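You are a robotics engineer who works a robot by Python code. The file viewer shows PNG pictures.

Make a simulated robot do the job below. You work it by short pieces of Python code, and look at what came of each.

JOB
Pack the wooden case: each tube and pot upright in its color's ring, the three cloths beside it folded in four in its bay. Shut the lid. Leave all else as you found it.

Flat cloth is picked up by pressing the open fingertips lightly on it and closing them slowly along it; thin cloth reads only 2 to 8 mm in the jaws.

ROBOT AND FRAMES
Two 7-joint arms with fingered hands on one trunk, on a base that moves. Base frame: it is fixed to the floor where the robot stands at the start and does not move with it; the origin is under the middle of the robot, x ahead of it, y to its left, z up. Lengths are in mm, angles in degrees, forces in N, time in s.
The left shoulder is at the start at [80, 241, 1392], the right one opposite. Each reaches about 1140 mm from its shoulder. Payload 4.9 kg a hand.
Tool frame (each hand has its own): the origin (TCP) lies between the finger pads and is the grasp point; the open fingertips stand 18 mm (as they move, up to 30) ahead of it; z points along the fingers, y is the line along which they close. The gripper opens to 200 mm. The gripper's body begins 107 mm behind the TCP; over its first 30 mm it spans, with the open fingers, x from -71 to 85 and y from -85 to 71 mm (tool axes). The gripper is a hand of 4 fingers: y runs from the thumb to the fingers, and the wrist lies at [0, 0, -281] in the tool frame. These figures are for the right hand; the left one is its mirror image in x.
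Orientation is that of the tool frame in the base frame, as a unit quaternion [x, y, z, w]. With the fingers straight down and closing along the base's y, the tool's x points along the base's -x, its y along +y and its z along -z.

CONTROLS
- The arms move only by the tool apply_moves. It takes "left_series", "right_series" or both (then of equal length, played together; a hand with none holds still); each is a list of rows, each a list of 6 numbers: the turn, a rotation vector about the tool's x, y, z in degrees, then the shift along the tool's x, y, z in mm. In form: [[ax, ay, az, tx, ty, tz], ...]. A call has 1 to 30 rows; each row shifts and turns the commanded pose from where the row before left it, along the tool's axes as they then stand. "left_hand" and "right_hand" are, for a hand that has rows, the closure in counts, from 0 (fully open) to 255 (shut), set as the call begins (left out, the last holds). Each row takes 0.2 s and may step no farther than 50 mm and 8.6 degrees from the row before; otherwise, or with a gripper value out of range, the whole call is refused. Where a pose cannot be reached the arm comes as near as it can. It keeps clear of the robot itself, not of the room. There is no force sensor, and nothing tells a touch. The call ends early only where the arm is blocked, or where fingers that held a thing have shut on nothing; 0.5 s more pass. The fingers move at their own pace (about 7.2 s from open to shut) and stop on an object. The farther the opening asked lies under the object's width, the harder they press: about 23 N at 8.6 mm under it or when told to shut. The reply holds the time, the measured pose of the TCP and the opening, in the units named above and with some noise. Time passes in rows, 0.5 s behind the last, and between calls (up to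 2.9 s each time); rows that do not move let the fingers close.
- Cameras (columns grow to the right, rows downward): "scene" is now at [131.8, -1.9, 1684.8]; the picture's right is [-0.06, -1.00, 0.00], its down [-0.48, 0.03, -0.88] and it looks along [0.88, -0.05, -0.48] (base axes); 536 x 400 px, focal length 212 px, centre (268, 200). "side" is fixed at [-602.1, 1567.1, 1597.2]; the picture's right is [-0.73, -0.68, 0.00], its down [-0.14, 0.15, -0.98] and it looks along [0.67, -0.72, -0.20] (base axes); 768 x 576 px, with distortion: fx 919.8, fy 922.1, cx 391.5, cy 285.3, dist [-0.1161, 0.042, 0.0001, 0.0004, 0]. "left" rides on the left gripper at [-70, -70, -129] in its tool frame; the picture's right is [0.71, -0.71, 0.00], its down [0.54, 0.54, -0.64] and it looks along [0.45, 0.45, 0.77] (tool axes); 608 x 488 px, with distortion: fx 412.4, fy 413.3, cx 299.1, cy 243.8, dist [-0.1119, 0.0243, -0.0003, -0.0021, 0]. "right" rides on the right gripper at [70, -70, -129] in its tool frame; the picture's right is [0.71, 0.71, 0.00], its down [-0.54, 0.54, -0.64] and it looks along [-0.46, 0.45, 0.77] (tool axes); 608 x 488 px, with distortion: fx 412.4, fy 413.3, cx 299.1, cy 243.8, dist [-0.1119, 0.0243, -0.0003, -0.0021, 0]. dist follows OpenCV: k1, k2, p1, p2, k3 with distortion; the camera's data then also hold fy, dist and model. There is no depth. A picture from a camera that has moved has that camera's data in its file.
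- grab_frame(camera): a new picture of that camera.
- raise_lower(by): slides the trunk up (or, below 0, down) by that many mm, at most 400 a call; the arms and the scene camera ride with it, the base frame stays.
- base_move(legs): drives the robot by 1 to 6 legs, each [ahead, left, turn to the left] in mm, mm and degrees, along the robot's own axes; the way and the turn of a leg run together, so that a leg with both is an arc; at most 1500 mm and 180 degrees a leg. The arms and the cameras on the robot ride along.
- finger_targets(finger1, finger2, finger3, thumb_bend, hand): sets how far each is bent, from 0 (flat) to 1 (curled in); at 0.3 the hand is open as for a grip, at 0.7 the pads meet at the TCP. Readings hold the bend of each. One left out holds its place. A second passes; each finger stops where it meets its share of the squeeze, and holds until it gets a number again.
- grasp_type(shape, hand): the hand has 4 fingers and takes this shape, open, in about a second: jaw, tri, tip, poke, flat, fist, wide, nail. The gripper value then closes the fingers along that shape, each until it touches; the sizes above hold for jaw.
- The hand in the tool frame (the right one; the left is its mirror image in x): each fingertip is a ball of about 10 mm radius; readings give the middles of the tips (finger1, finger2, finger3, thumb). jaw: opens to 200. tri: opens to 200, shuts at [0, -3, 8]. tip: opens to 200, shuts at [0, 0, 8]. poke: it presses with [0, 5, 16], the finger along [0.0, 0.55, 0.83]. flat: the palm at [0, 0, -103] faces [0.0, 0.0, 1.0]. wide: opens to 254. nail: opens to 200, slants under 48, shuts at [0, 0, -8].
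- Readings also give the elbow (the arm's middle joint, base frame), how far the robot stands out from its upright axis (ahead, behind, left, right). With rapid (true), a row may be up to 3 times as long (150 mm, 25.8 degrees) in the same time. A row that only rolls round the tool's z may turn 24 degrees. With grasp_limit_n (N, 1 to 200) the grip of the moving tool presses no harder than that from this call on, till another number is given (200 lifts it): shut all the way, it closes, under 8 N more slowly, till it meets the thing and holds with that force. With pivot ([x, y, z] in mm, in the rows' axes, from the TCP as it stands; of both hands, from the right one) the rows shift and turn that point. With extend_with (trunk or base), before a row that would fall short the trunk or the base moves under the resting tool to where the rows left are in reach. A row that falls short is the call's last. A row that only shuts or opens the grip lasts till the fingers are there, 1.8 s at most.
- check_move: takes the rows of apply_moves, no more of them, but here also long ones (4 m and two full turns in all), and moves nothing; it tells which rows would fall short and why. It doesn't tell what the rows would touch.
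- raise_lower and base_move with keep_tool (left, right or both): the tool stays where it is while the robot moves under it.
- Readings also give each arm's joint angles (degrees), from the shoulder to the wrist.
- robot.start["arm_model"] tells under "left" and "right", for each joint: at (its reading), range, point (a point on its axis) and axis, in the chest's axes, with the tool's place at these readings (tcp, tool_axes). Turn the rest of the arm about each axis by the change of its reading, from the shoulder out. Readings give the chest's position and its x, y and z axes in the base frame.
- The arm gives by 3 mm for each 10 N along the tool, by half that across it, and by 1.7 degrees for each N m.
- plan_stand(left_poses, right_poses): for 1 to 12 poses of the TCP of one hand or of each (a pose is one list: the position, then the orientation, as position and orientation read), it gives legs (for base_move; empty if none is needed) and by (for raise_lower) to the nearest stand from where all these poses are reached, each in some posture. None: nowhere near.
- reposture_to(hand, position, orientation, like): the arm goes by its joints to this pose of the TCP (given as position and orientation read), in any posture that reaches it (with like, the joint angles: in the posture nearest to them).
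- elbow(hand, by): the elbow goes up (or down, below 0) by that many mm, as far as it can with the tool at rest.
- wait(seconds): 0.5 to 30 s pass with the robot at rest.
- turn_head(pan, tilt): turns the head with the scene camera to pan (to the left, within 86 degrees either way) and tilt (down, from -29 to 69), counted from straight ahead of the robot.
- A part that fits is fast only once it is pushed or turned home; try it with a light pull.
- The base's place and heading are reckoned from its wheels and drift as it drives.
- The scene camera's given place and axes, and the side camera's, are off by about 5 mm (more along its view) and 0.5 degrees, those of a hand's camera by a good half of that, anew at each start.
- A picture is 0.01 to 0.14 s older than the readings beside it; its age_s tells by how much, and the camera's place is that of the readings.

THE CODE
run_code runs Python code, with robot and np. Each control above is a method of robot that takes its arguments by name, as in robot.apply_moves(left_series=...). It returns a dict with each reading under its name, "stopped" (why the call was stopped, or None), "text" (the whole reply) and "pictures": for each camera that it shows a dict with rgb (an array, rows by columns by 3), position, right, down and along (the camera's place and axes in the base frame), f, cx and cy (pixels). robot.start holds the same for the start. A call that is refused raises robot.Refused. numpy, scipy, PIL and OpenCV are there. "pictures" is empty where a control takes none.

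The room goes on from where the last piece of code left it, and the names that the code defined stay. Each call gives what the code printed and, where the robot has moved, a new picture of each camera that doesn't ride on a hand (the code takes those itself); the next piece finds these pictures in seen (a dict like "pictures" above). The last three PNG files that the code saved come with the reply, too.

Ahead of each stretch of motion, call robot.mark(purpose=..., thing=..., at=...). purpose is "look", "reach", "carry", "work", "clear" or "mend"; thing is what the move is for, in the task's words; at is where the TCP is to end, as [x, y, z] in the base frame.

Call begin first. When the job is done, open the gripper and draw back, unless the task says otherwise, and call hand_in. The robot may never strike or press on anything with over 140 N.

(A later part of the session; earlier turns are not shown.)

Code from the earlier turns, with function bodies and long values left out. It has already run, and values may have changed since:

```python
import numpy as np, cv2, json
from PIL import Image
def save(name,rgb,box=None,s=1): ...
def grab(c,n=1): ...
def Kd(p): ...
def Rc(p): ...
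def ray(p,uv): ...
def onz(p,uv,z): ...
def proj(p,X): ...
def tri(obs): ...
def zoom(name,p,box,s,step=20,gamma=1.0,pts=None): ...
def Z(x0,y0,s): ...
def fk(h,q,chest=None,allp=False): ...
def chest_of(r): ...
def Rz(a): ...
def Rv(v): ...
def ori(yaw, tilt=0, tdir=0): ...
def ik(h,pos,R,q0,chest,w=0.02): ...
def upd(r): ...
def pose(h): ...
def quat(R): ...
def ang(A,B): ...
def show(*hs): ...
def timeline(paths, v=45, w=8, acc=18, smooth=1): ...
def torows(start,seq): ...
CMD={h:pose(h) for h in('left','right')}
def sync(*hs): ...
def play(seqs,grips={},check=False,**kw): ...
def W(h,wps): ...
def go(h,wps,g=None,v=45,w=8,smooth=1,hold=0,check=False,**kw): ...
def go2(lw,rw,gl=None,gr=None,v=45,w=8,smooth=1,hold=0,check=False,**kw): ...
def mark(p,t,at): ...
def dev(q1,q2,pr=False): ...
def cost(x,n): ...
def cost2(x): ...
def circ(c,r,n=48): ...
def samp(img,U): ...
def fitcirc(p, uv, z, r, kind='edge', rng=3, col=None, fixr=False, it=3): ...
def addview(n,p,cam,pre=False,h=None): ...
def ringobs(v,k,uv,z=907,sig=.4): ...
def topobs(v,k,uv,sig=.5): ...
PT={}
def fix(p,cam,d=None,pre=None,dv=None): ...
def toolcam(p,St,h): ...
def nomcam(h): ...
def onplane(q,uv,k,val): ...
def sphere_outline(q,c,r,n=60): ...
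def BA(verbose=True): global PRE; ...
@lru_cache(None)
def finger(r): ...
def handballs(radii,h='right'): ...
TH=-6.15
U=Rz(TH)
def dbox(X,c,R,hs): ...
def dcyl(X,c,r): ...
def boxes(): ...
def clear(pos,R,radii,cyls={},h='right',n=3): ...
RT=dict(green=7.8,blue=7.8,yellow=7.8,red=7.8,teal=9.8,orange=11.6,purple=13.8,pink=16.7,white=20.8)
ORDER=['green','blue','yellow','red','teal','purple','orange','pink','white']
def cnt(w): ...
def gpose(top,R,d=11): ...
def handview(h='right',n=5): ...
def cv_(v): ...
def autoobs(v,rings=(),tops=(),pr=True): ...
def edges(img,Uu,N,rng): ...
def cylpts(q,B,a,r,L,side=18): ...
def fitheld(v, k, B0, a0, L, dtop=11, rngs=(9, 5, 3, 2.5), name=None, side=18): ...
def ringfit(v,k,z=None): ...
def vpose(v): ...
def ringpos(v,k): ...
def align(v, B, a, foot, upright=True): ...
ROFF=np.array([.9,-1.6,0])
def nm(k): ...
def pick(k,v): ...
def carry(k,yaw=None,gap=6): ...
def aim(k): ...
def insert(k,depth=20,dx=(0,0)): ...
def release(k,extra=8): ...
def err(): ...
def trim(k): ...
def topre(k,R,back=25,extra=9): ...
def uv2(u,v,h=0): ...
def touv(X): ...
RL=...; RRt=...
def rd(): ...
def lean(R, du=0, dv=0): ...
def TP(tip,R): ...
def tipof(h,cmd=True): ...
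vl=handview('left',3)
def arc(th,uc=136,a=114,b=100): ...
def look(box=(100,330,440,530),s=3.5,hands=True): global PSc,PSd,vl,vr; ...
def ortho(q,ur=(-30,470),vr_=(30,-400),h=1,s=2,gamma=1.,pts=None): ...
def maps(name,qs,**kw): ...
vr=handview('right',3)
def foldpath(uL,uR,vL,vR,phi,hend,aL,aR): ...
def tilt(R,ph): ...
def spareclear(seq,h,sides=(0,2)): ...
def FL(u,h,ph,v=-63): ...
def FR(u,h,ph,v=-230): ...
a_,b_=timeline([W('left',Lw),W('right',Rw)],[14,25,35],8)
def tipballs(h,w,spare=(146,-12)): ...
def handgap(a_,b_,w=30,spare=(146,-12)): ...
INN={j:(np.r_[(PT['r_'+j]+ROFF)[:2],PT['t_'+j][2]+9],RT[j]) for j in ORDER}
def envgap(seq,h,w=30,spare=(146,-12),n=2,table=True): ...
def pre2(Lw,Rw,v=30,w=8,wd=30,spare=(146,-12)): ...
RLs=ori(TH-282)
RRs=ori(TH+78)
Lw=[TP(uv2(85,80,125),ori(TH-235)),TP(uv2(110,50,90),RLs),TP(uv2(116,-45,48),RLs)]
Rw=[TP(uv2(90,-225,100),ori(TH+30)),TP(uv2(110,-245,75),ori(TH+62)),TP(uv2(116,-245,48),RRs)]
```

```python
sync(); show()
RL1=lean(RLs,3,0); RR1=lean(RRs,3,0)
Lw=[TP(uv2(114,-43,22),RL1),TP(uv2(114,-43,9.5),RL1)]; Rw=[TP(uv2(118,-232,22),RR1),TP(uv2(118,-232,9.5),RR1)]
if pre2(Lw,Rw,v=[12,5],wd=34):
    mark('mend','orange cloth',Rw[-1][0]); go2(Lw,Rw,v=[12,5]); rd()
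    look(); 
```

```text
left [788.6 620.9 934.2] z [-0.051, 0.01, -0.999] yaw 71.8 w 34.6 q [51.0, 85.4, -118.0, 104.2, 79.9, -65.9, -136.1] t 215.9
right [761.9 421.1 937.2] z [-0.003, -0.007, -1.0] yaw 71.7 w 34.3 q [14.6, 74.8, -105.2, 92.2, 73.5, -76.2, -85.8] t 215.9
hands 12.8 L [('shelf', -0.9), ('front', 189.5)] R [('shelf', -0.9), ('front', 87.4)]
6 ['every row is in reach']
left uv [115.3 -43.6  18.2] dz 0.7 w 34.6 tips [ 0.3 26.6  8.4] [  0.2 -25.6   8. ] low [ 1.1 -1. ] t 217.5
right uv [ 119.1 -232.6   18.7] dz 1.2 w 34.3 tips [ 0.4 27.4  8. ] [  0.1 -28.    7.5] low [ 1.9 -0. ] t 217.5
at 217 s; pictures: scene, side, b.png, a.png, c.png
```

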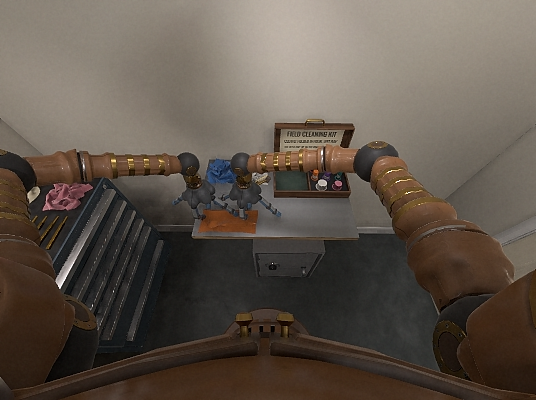

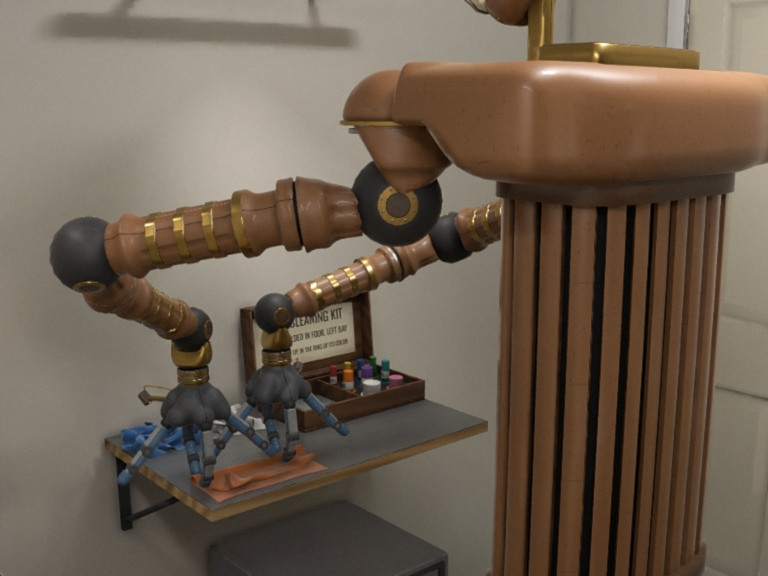

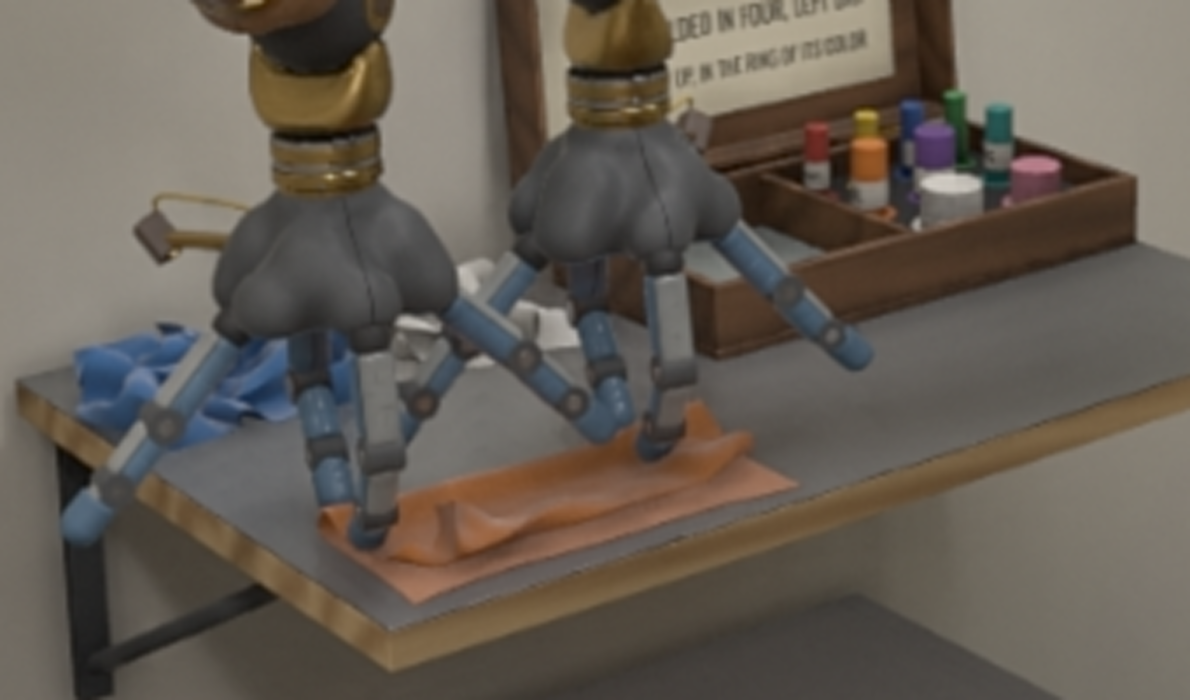

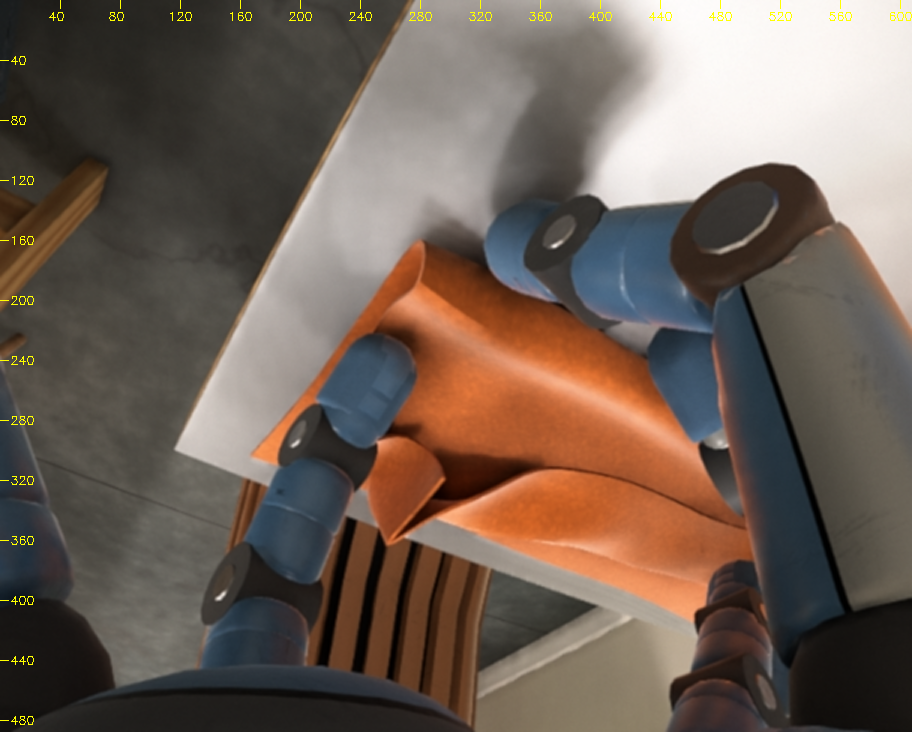

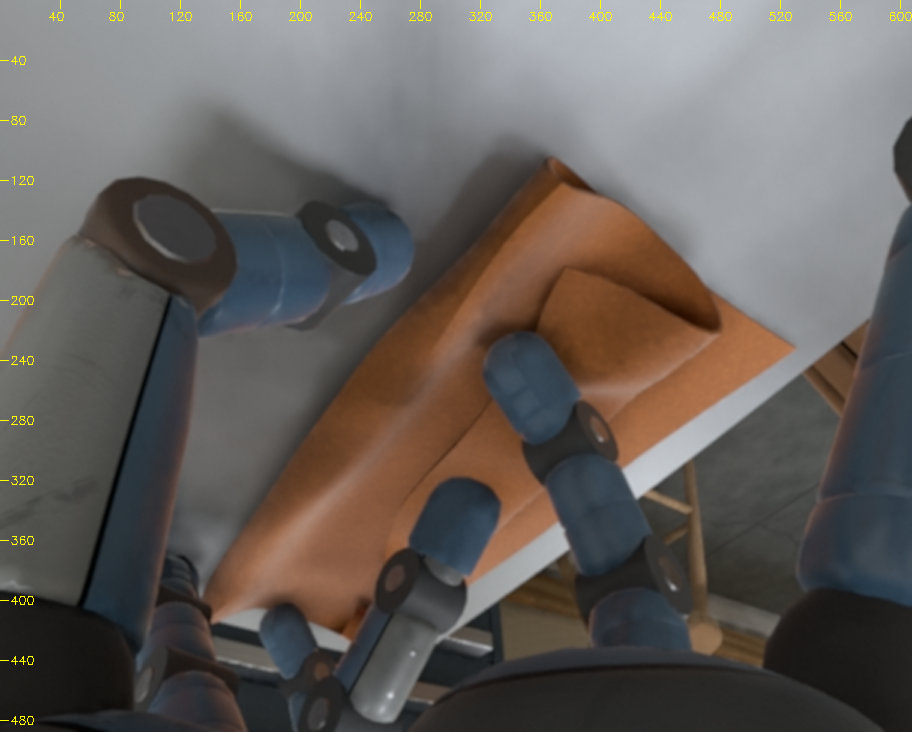

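```python
mark('mend','orange cloth',uv2(60,-232,158))
play({'left':[CMD['left']]*6,'right':[CMD['right']]*6},{'left':255,'right':255}); rd()
vl=handview('left',2); vr=handview('right',2); zoom('d.png',cv_(vl),(150,80,450,330),3,20,1.3); zoom('e.png',cv_(vr),(150,80,450,330),3,20)
Lw=[TP(uv2(112,-43,35),RL1),TP(uv2(85,-42,100),RLs),TP(uv2(55,-42,150),RLs)]; Rw=[TP(uv2(116,-232,35),RR1),TP(uv2(87,-233,100),RRs),TP(uv2(55,-233,150),RRs)]
go2(Lw,Rw,v=[12,22,22]); rd(); look(box=(140,330,380,530),s=4)
```

```text
left uv [115.1 -43.2  20.9] dz 3.4 w 0.0 tips [ 0.8  4.8 11.4] [-0.6 -7.8  7.6] low [-0.2  2.9] t 220.8
right uv [ 118.6 -231.6   19.8] dz 2.3 w 0.0 tips [ 1.4 10.   9.1] [-0.3 -9.2 10.6] low [ 1.2 -1.2] t 220.8
left uv [ 55.1 -42.  158.5] dz 0.5 w 0.0 tips [0.5 8.4 9.4] [-0.3 -8.2  5.7] low [139.1 142.8] t 223.3
right uv [  55.4 -233.9  157.9] dz -0.1 w 0.0 tips [ 1.4 10.   9.1] [-0.3 -9.2 10.6] low [138.8 137.3] t 223.3
at 225 s; pictures: scene, side, b.png, a.png, c.png
```

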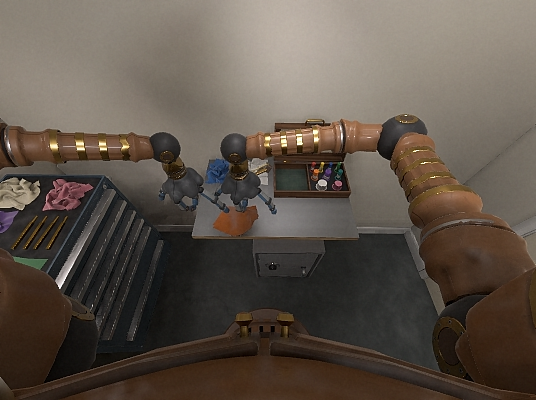

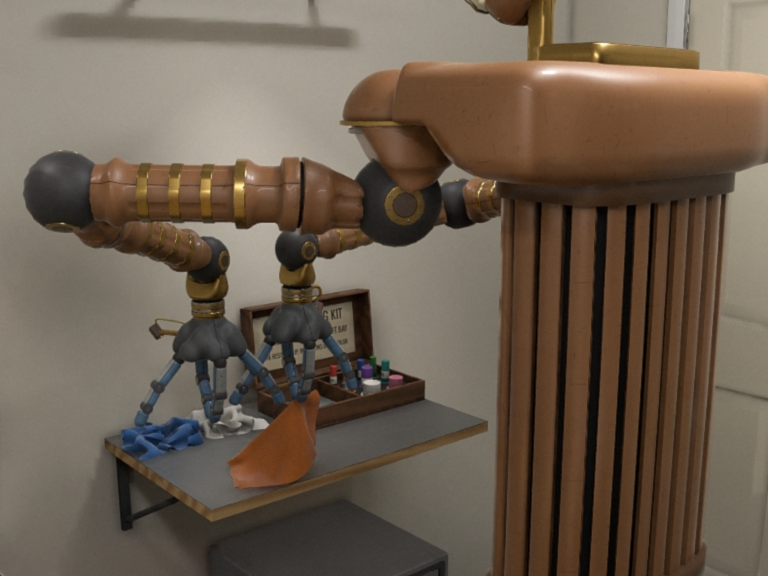

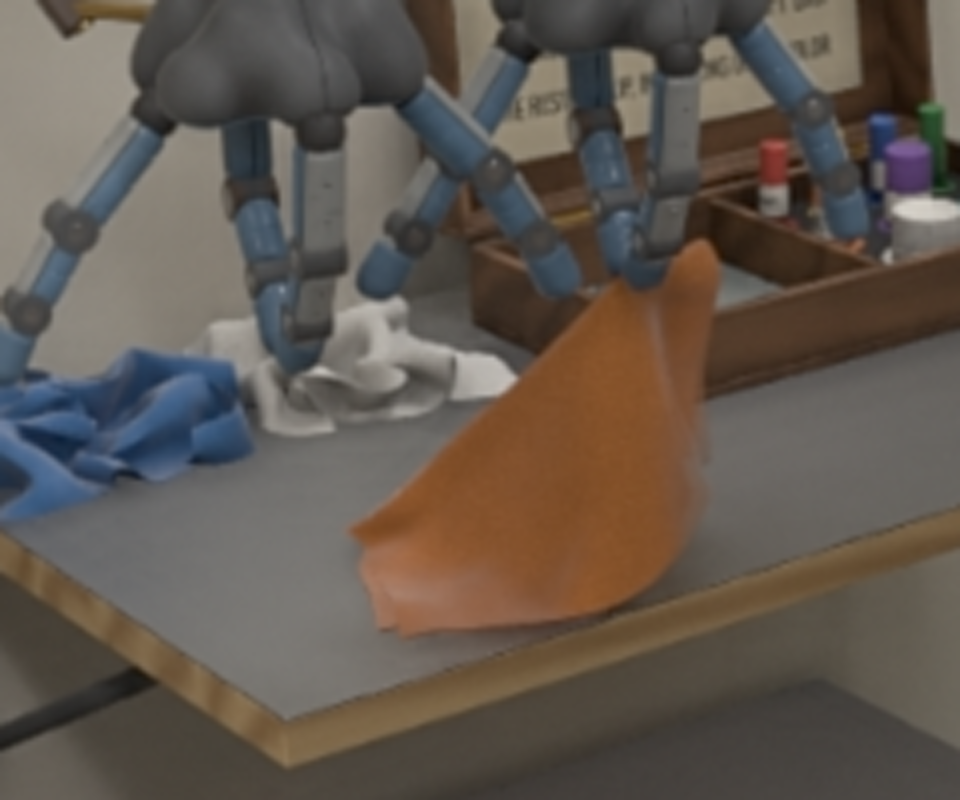

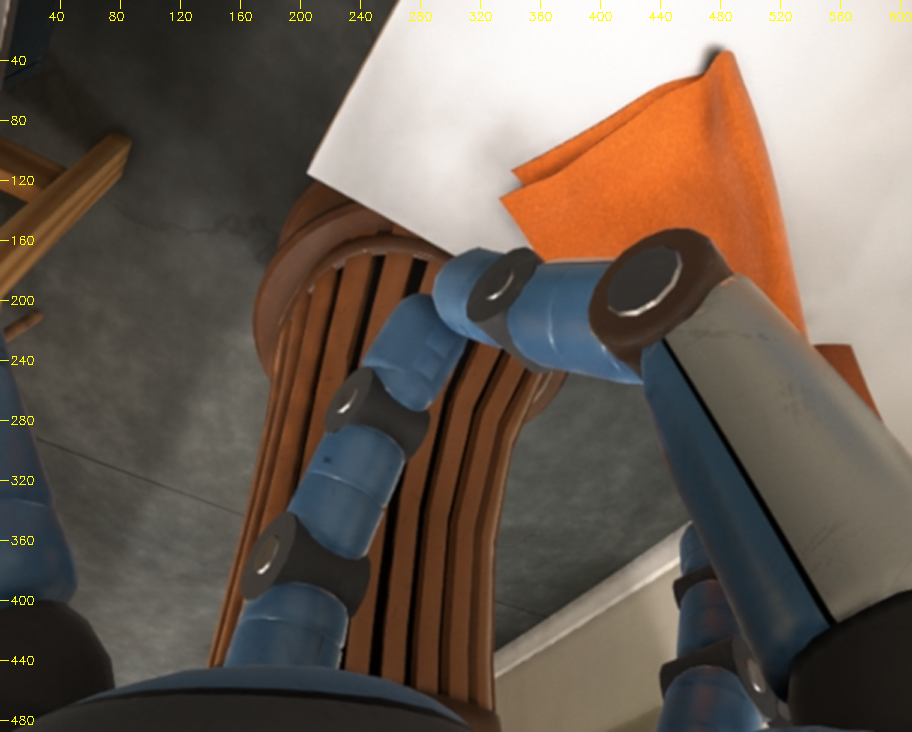

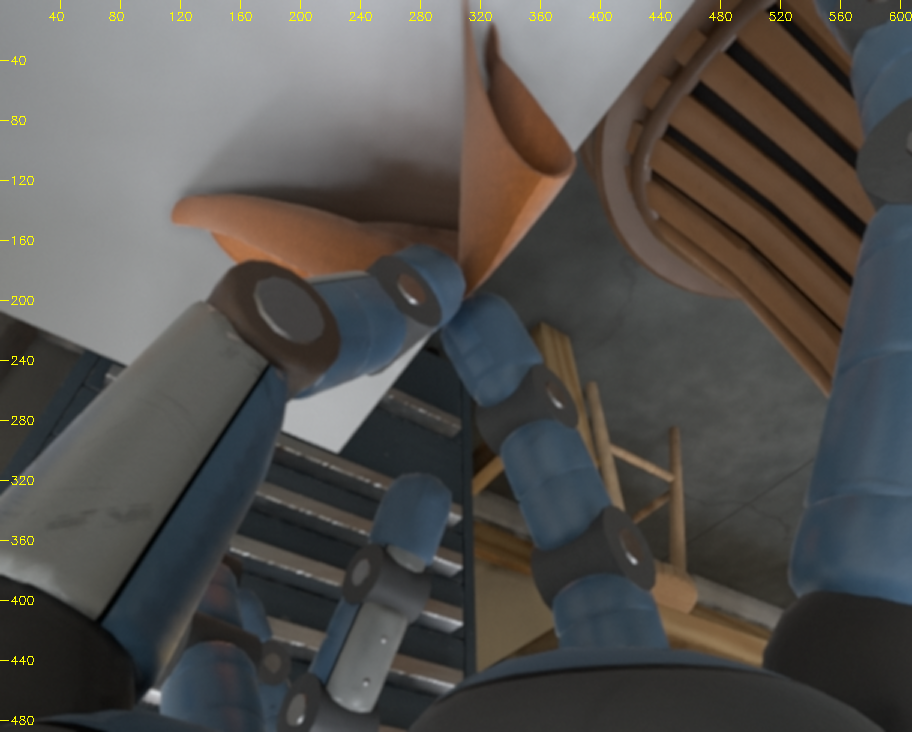

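```python
sync()
Lw=[TP(uv2(55,-20,155),RLs),TP(uv2(60,10,160),RLs),TP(uv2(65,30,160),RLs)]
Rw=[TP(uv2(82,-262,118),lean(RRs,6,0)),TP(uv2(114,-295,68),lean(RRs,16,0)),TP(uv2(142,-318,30),lean(RRs,24,0))]
if pre2(Lw,Rw,v=18,wd=0,spare=(122,5)):
    mark('mend','orange cloth',Rw[-1][0]); go2(Lw,Rw,v=18,gl=cnt(42)); rd()
    look(box=(140,350,420,530),s=4); Image.open('b.png').save('f.png')
    maps('b.png',[cv_(vl),PSd,PSc],ur=(-30,230),vr_=(-40,-420),s=1.4)
    Image.fromarray(np.hstack([np.array(Image.open('d.png')),np.array(Image.open('e.png'))])).save('a.png'); Image.open('f.png').save('c.png')
```

```text
hands 24.9 L [('shelf', 142.2), ('front', 270.8)] R [('shelf', 11.9), ('left', 15.3)]
11 ['every row is in reach']
left uv [ 64.5  30.1 167.3] dz -0.7 w 41.9 tips [-0.2 31.3  7.4] [ -0.3 -31.    8.3] low [149.8 149.1] t 227.7
right uv [ 145.2 -317.8   37.4] dz 0.1 w 0.0 tips [ 1.4 10.   9.1] [-0.3 -9.2 10.6] low [23.2 14. ] t 227.7
at 228 s; pictures: scene, side, b.png, a.png, c.png
```

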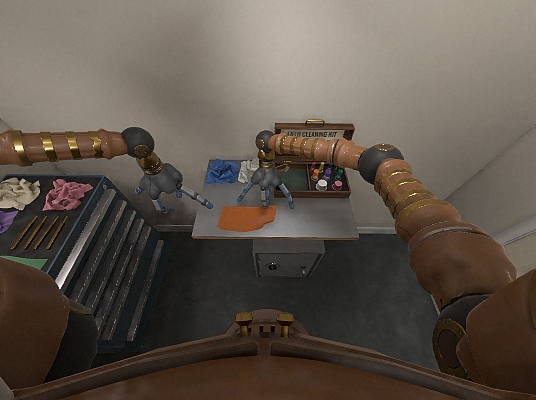

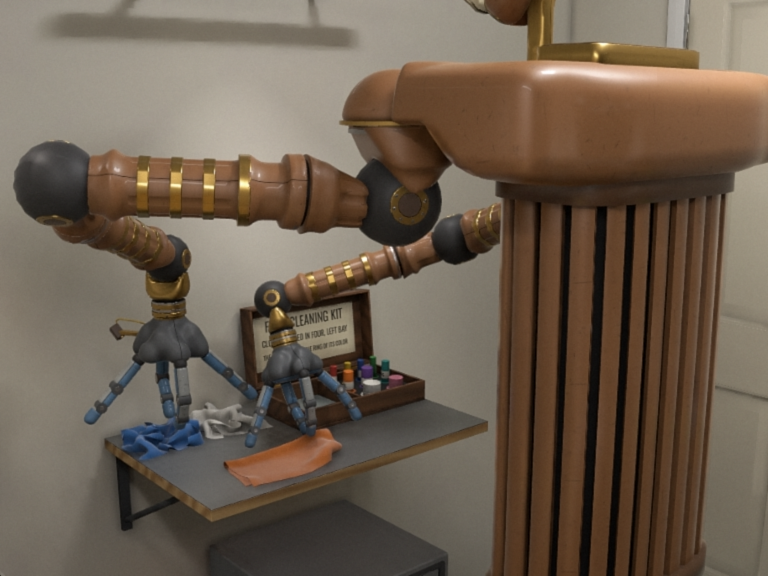

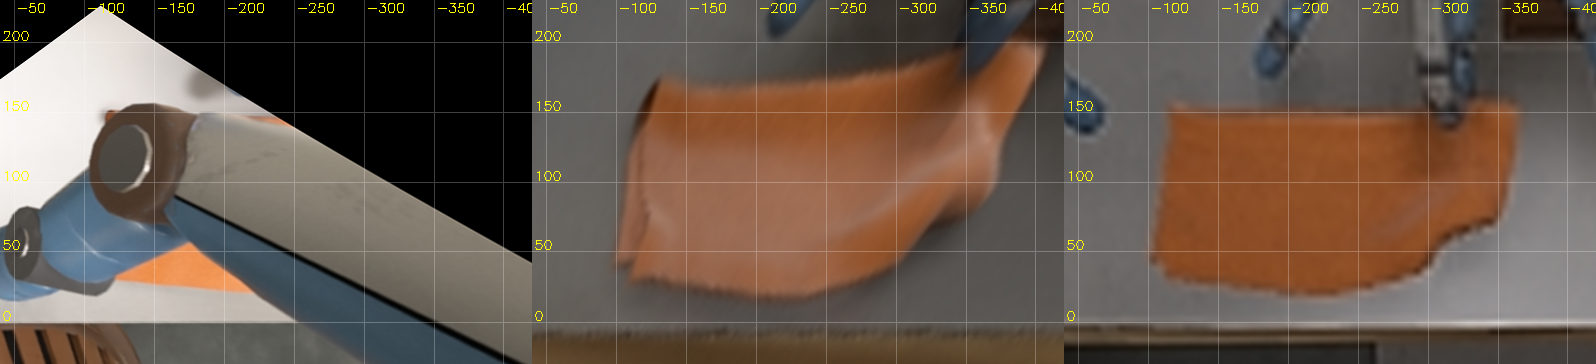

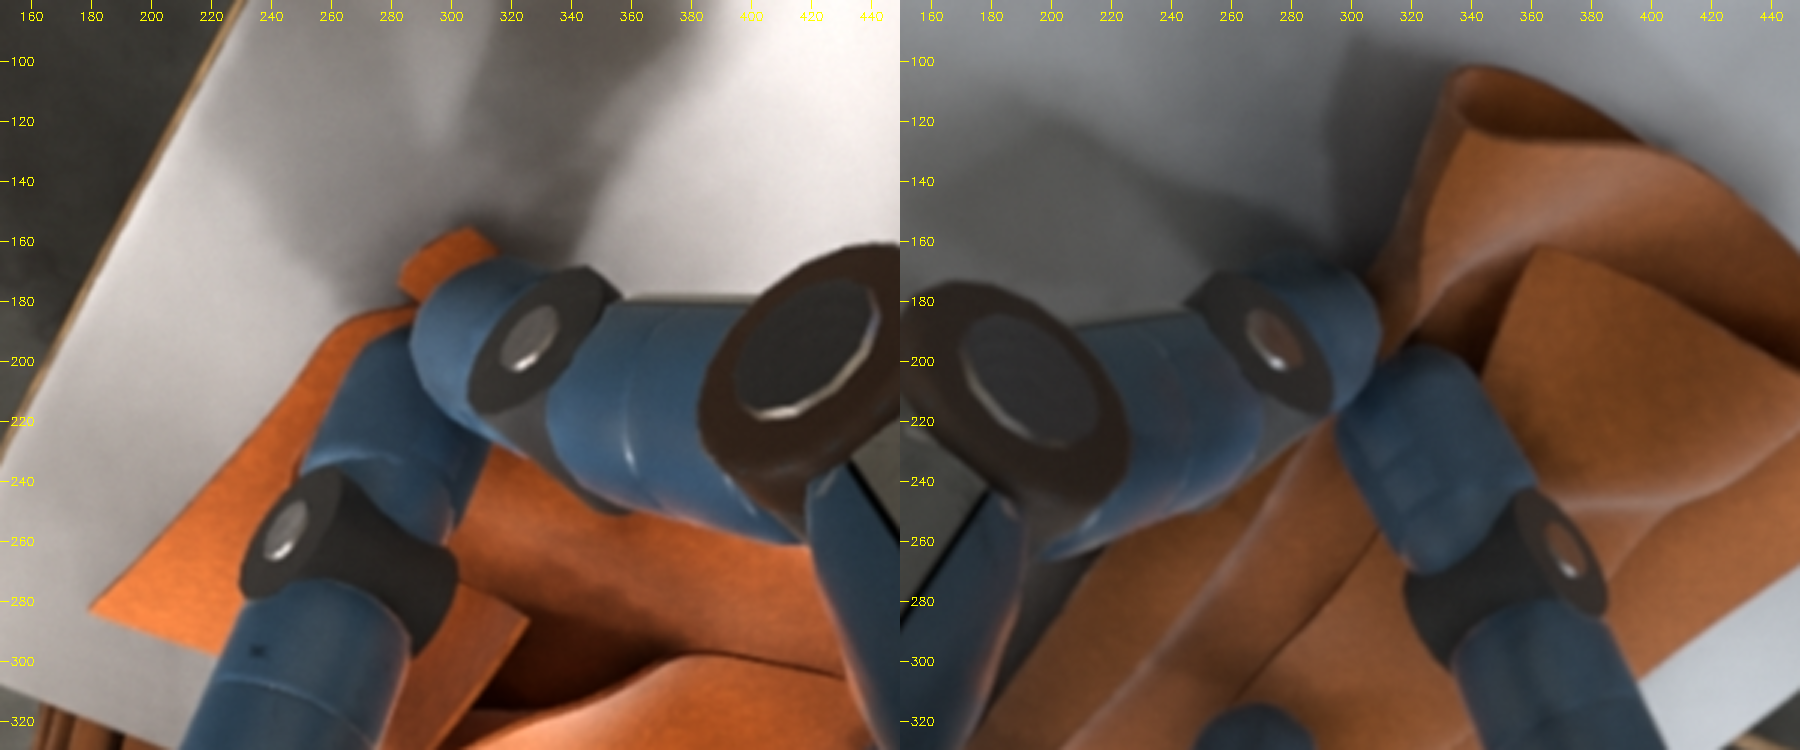

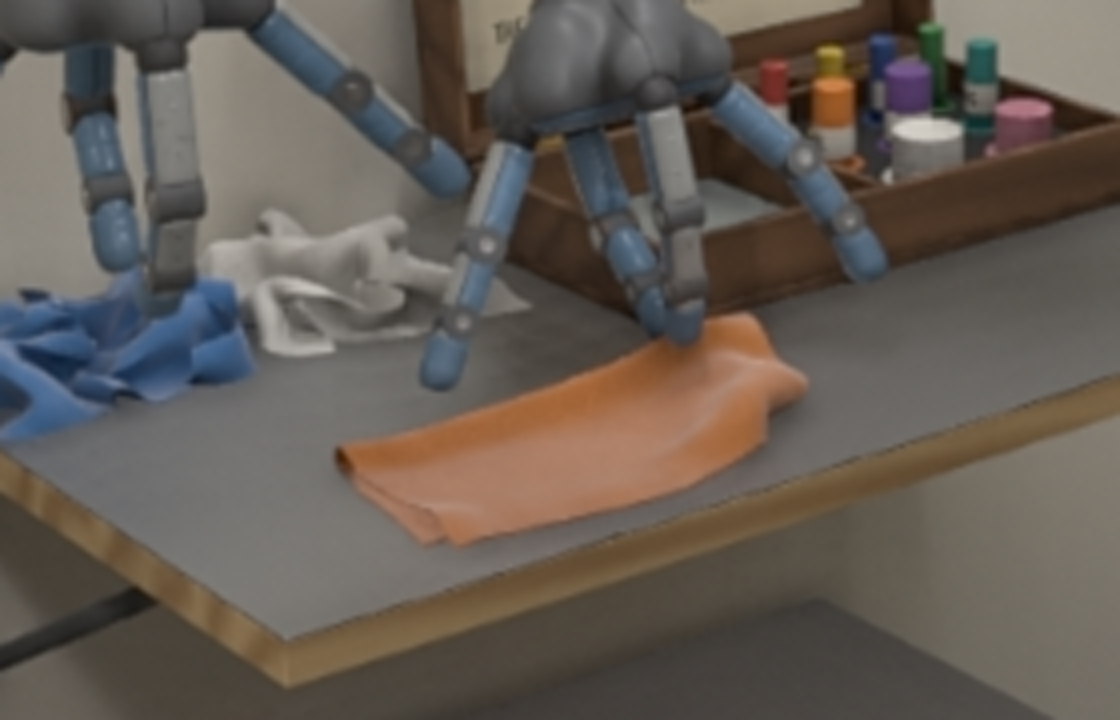

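```python
sync()
RLs=ori(TH-286); RL1=lean(RLs,4,0)
Lw=[TP(uv2(120,-70,100),RLs),TP(uv2(146,-143,42),RL1)]; Rw=[TP(uv2(142,-318,30),lean(RRs,16,0)),TP(uv2(144,-318,30),lean(RRs,8,0))]
pre2(Lw+[TP(uv2(146,-143,9),RL1)],Rw+Rw[-1:],v=25,wd=20,spare=(140,-8))
mark('mend','orange cloth',uv2(146,-143,17)); go2(Lw,Rw,v=30,hold=1); rd(); look()
maps('b.png',[cv_(vl),cv_(vr)],ur=(-30,230),vr_=(-80,-400),s=2.3,h=6)
```

```text
hands 6.4 L [('shelf', -1.3), ('front', 109.7)] R [('left', 12.9), ('front', 13.2)]
12 ['every row is in reach']
left uv [ 147.3 -142.7   50.2] dz 0.2 w 41.9 tips [-0.2 31.3  7.4] [ -0.3 -31.    8.3] low [35.1 29.6] t 230.0
right uv [ 144.6 -318.4   38.7] dz 0.8 w 0.0 tips [ 1.4 10.   9.1] [-0.3 -9.2 10.6] low [21.1 16.9] t 230.0
at 231 s; pictures: scene, side, a.png, c.png, b.png
```

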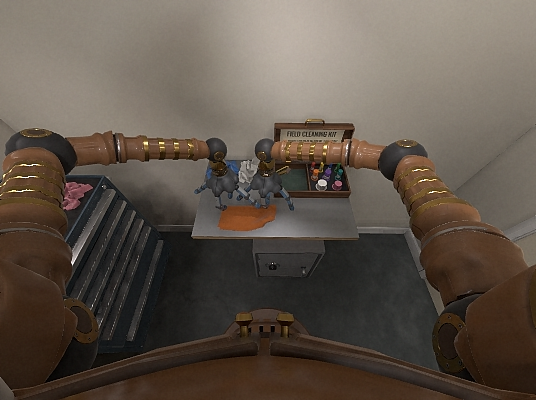

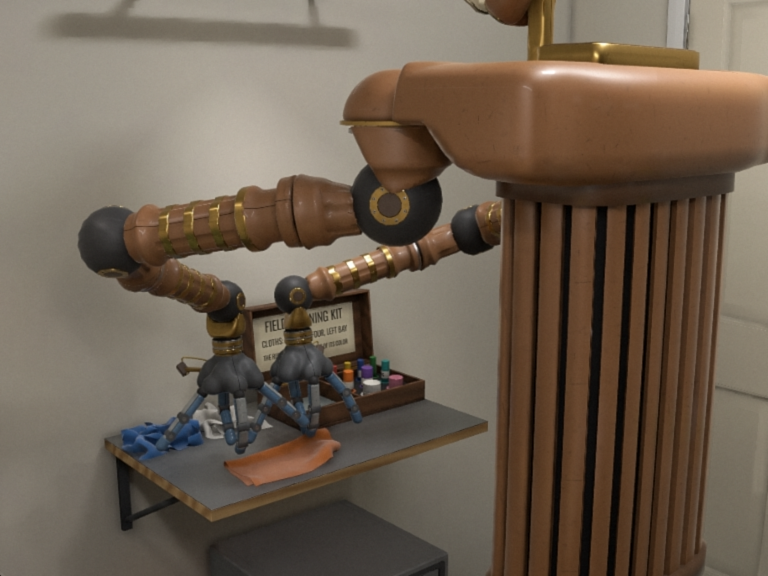

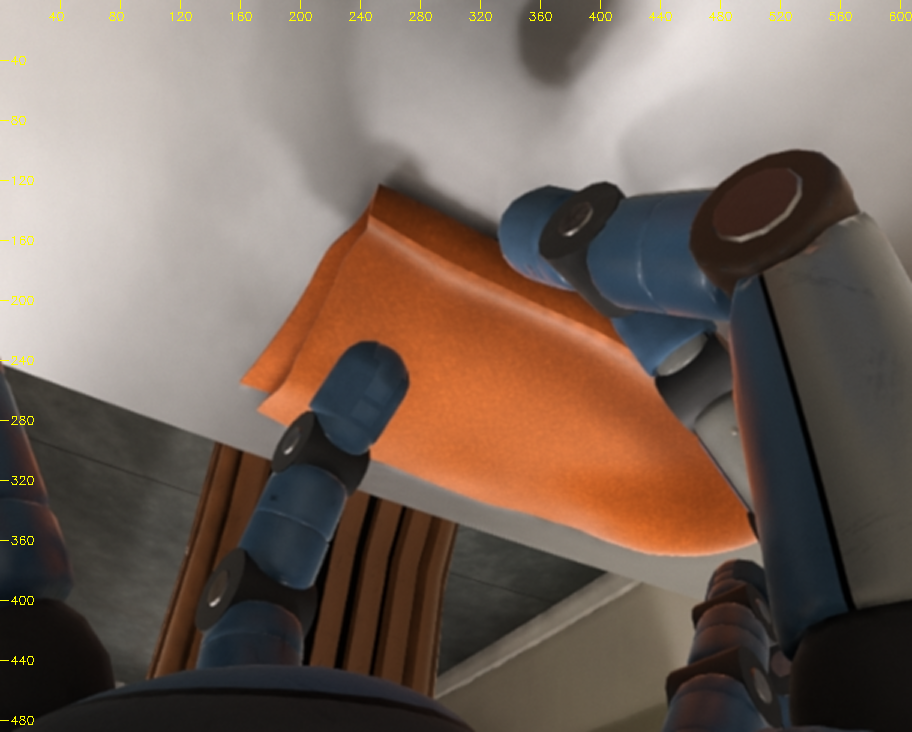

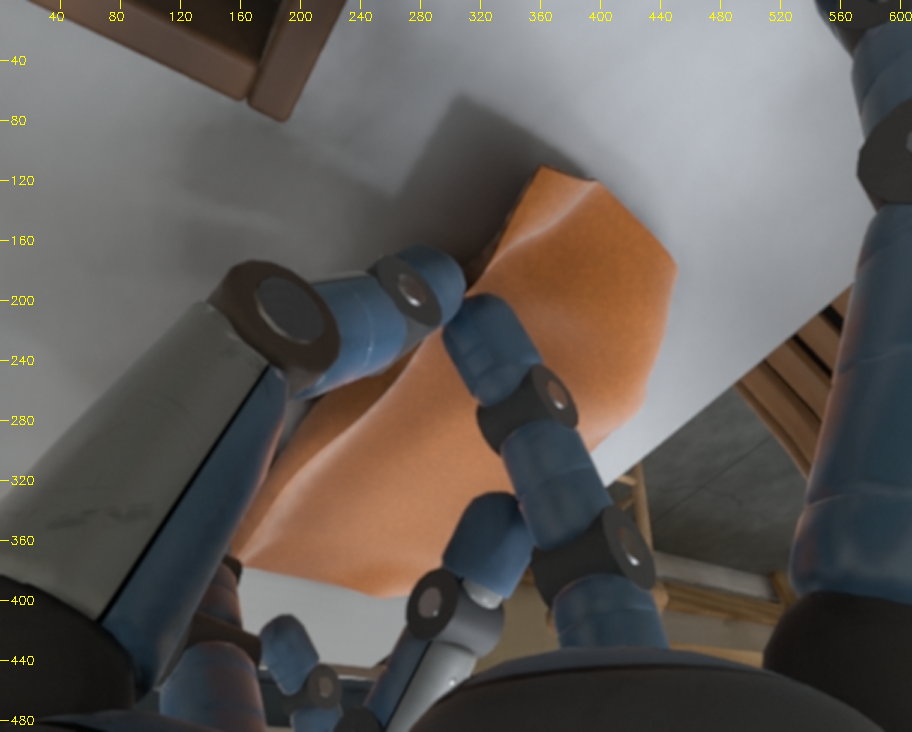

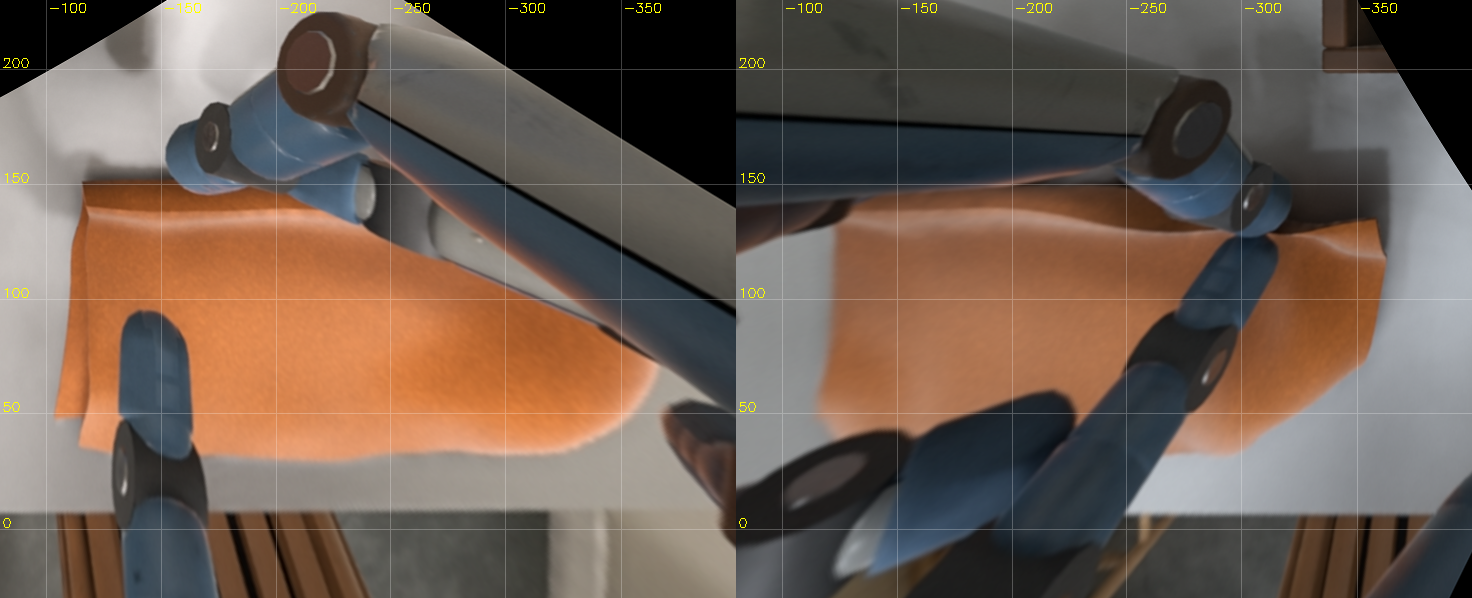

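```python
sync('left')
mark('mend','orange cloth',uv2(143,-143,17))
go('left',[TP(uv2(143,-143,20),RL1),TP(uv2(143,-143,8.7),RL1)],v=[12,5]); rd()
play({'left':[CMD['left']]*8},{'left':255}); rd()
vl=handview('left',2); zoom('d.png',cv_(vl),(150,80,450,330),3,20,1.3)
go2([TP(uv2(142,-142,30),RL1),TP(uv2(135,-140,55),RLs)],[TP(uv2(143,-318,35),lean(RRs,6,0)),TP(uv2(135,-318,55),RRs)],v=12); rd(); look(box=(140,350,420,530),s=4)
Image.open('d.png').save('c.png')
```

```text
left uv [ 144.3 -143.4   18.4] dz 1.7 w 42.1 tips [-0.2 31.3  7.4] [  0.  -30.2   7.9] low [ 2.9 -1.3] t 232.2
right uv [ 144.6 -318.4   38.6] dz 0.7 w 0.0 tips [ 1.4 10.   9.1] [-0.3 -9.2 10.6] low [21.  16.8] t 232.2
left uv [ 143.3 -143.6   20.3] dz 3.6 w 0.0 tips [ 1.7  5.9 10.5] [ -0.3 -11.7  10.2] low [ 0.2 -0.6] t 235.8
right uv [ 144.5 -318.5   38.6] dz 0.7 w 0.0 tips [ 1.4 10.   9.1] [-0.3 -9.2 10.6] low [21.  16.8] t 235.8
left uv [ 135.2 -140.2   62.9] dz -0.1 w 0.0 tips [ 1.7  5.9 10.5] [ -0.3 -11.7  10.2] low [42.4 42.7] t 238.1
right uv [ 135.2 -318.    63.3] dz 0.3 w 0.0 tips [ 1.4 10.   9.1] [-0.3 -9.2 10.6] low [44.2 42.7] t 238.1
at 240 s; pictures: scene, side, b.png, a.png, c.png
```

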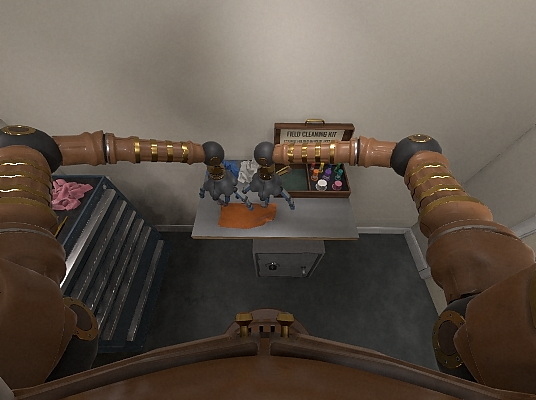

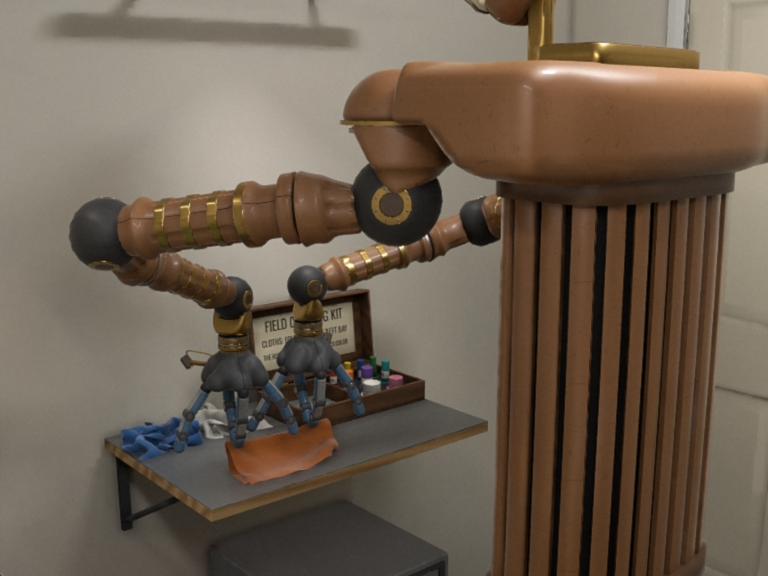

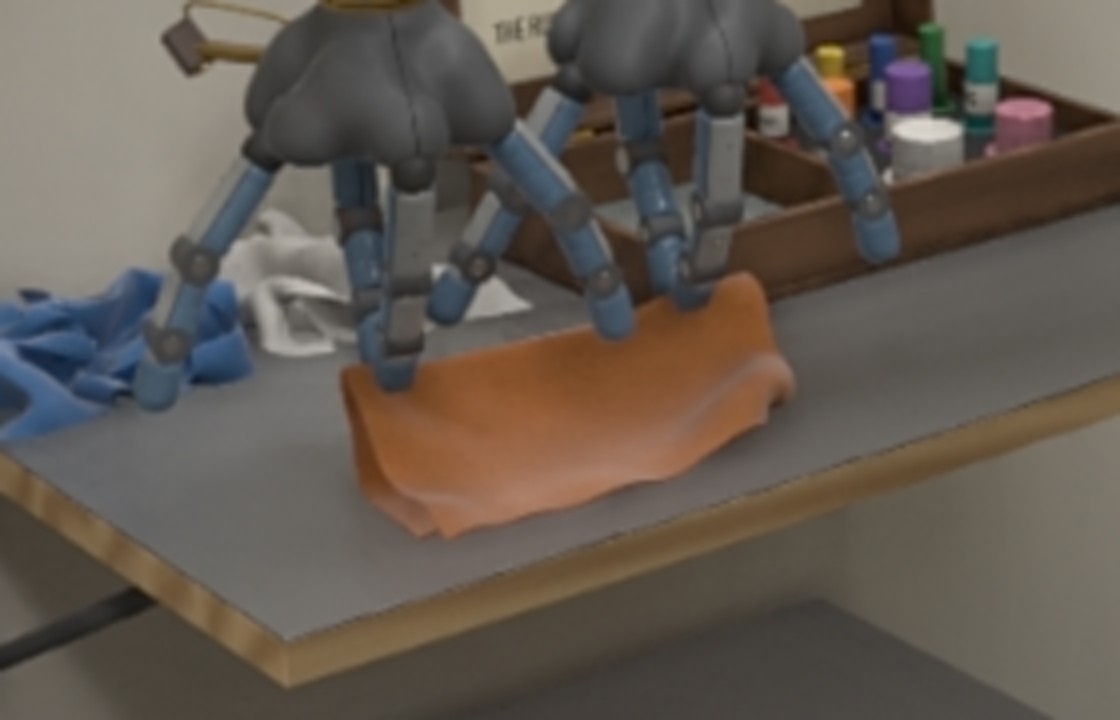

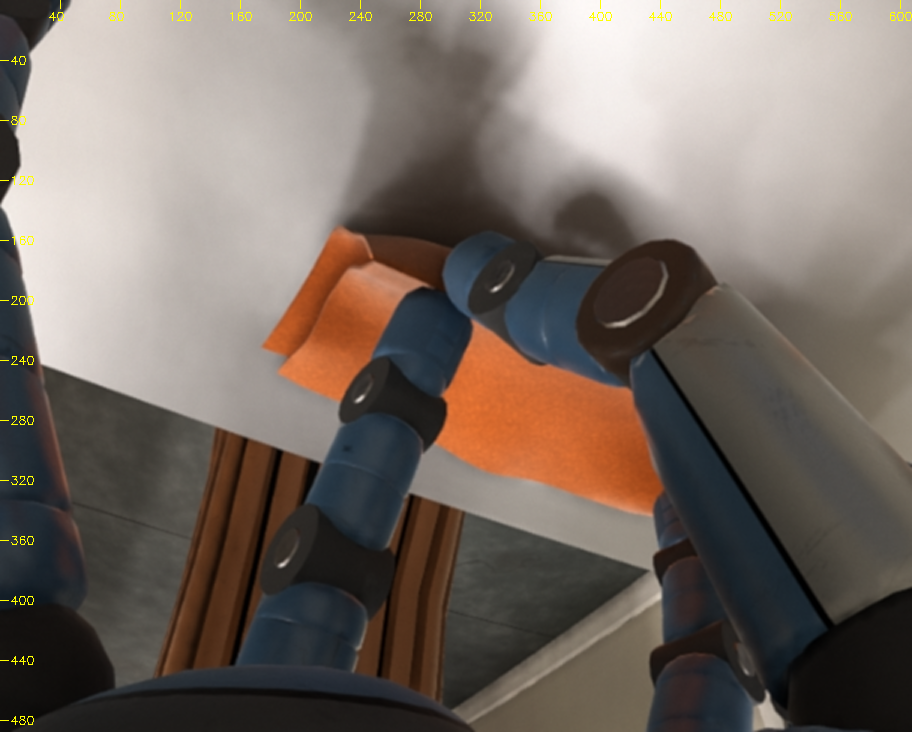

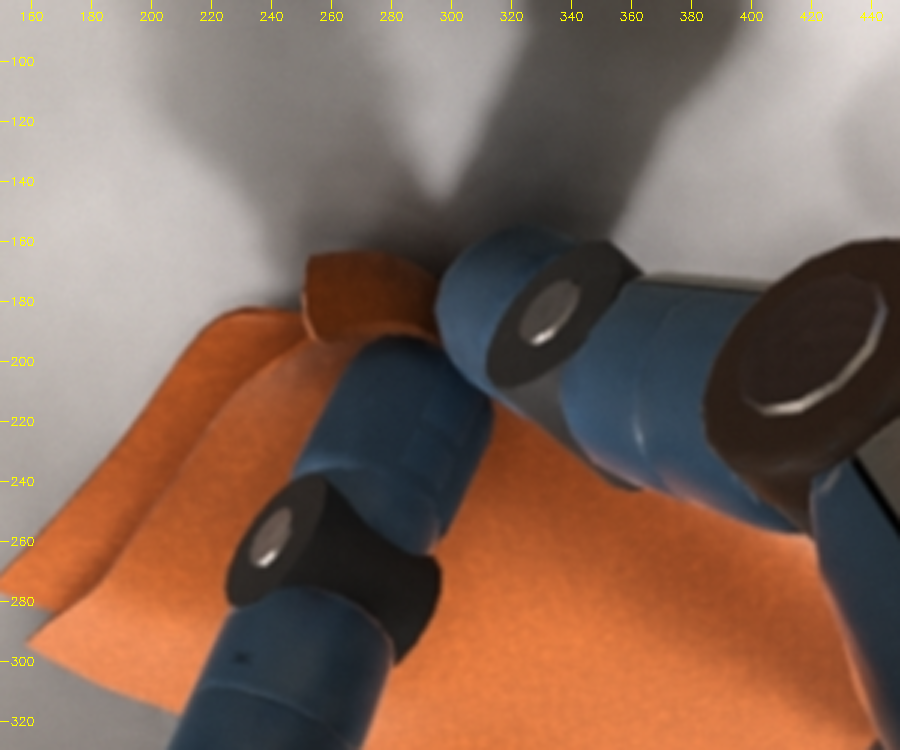

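```python
sync()
mark('mend','orange cloth',uv2(50,-300,165))
Lw=[TP(uv2(100,-130,110),RLs),TP(uv2(50,-120,158),RLs)]; Rw=[TP(uv2(100,-309,110),RRs),TP(uv2(50,-299,158),RRs)]
go2(Lw,Rw,v=24); rd(); look(box=(140,330,420,530),s=4)
```

```text
left uv [  48.7 -120.3  165.9] dz -0.1 w 0.0 tips [ 1.7  5.9 10.5] [ -0.3 -11.7  10.2] low [145.4 145.7] t 242.8
right uv [  49.1 -299.1  166.1] dz 0.1 w 0.0 tips [ 1.4 10.   9.1] [-0.3 -9.2 10.6] low [147.  145.5] t 242.8
at 245 s; pictures: scene, side, b.png, a.png, c.png
```

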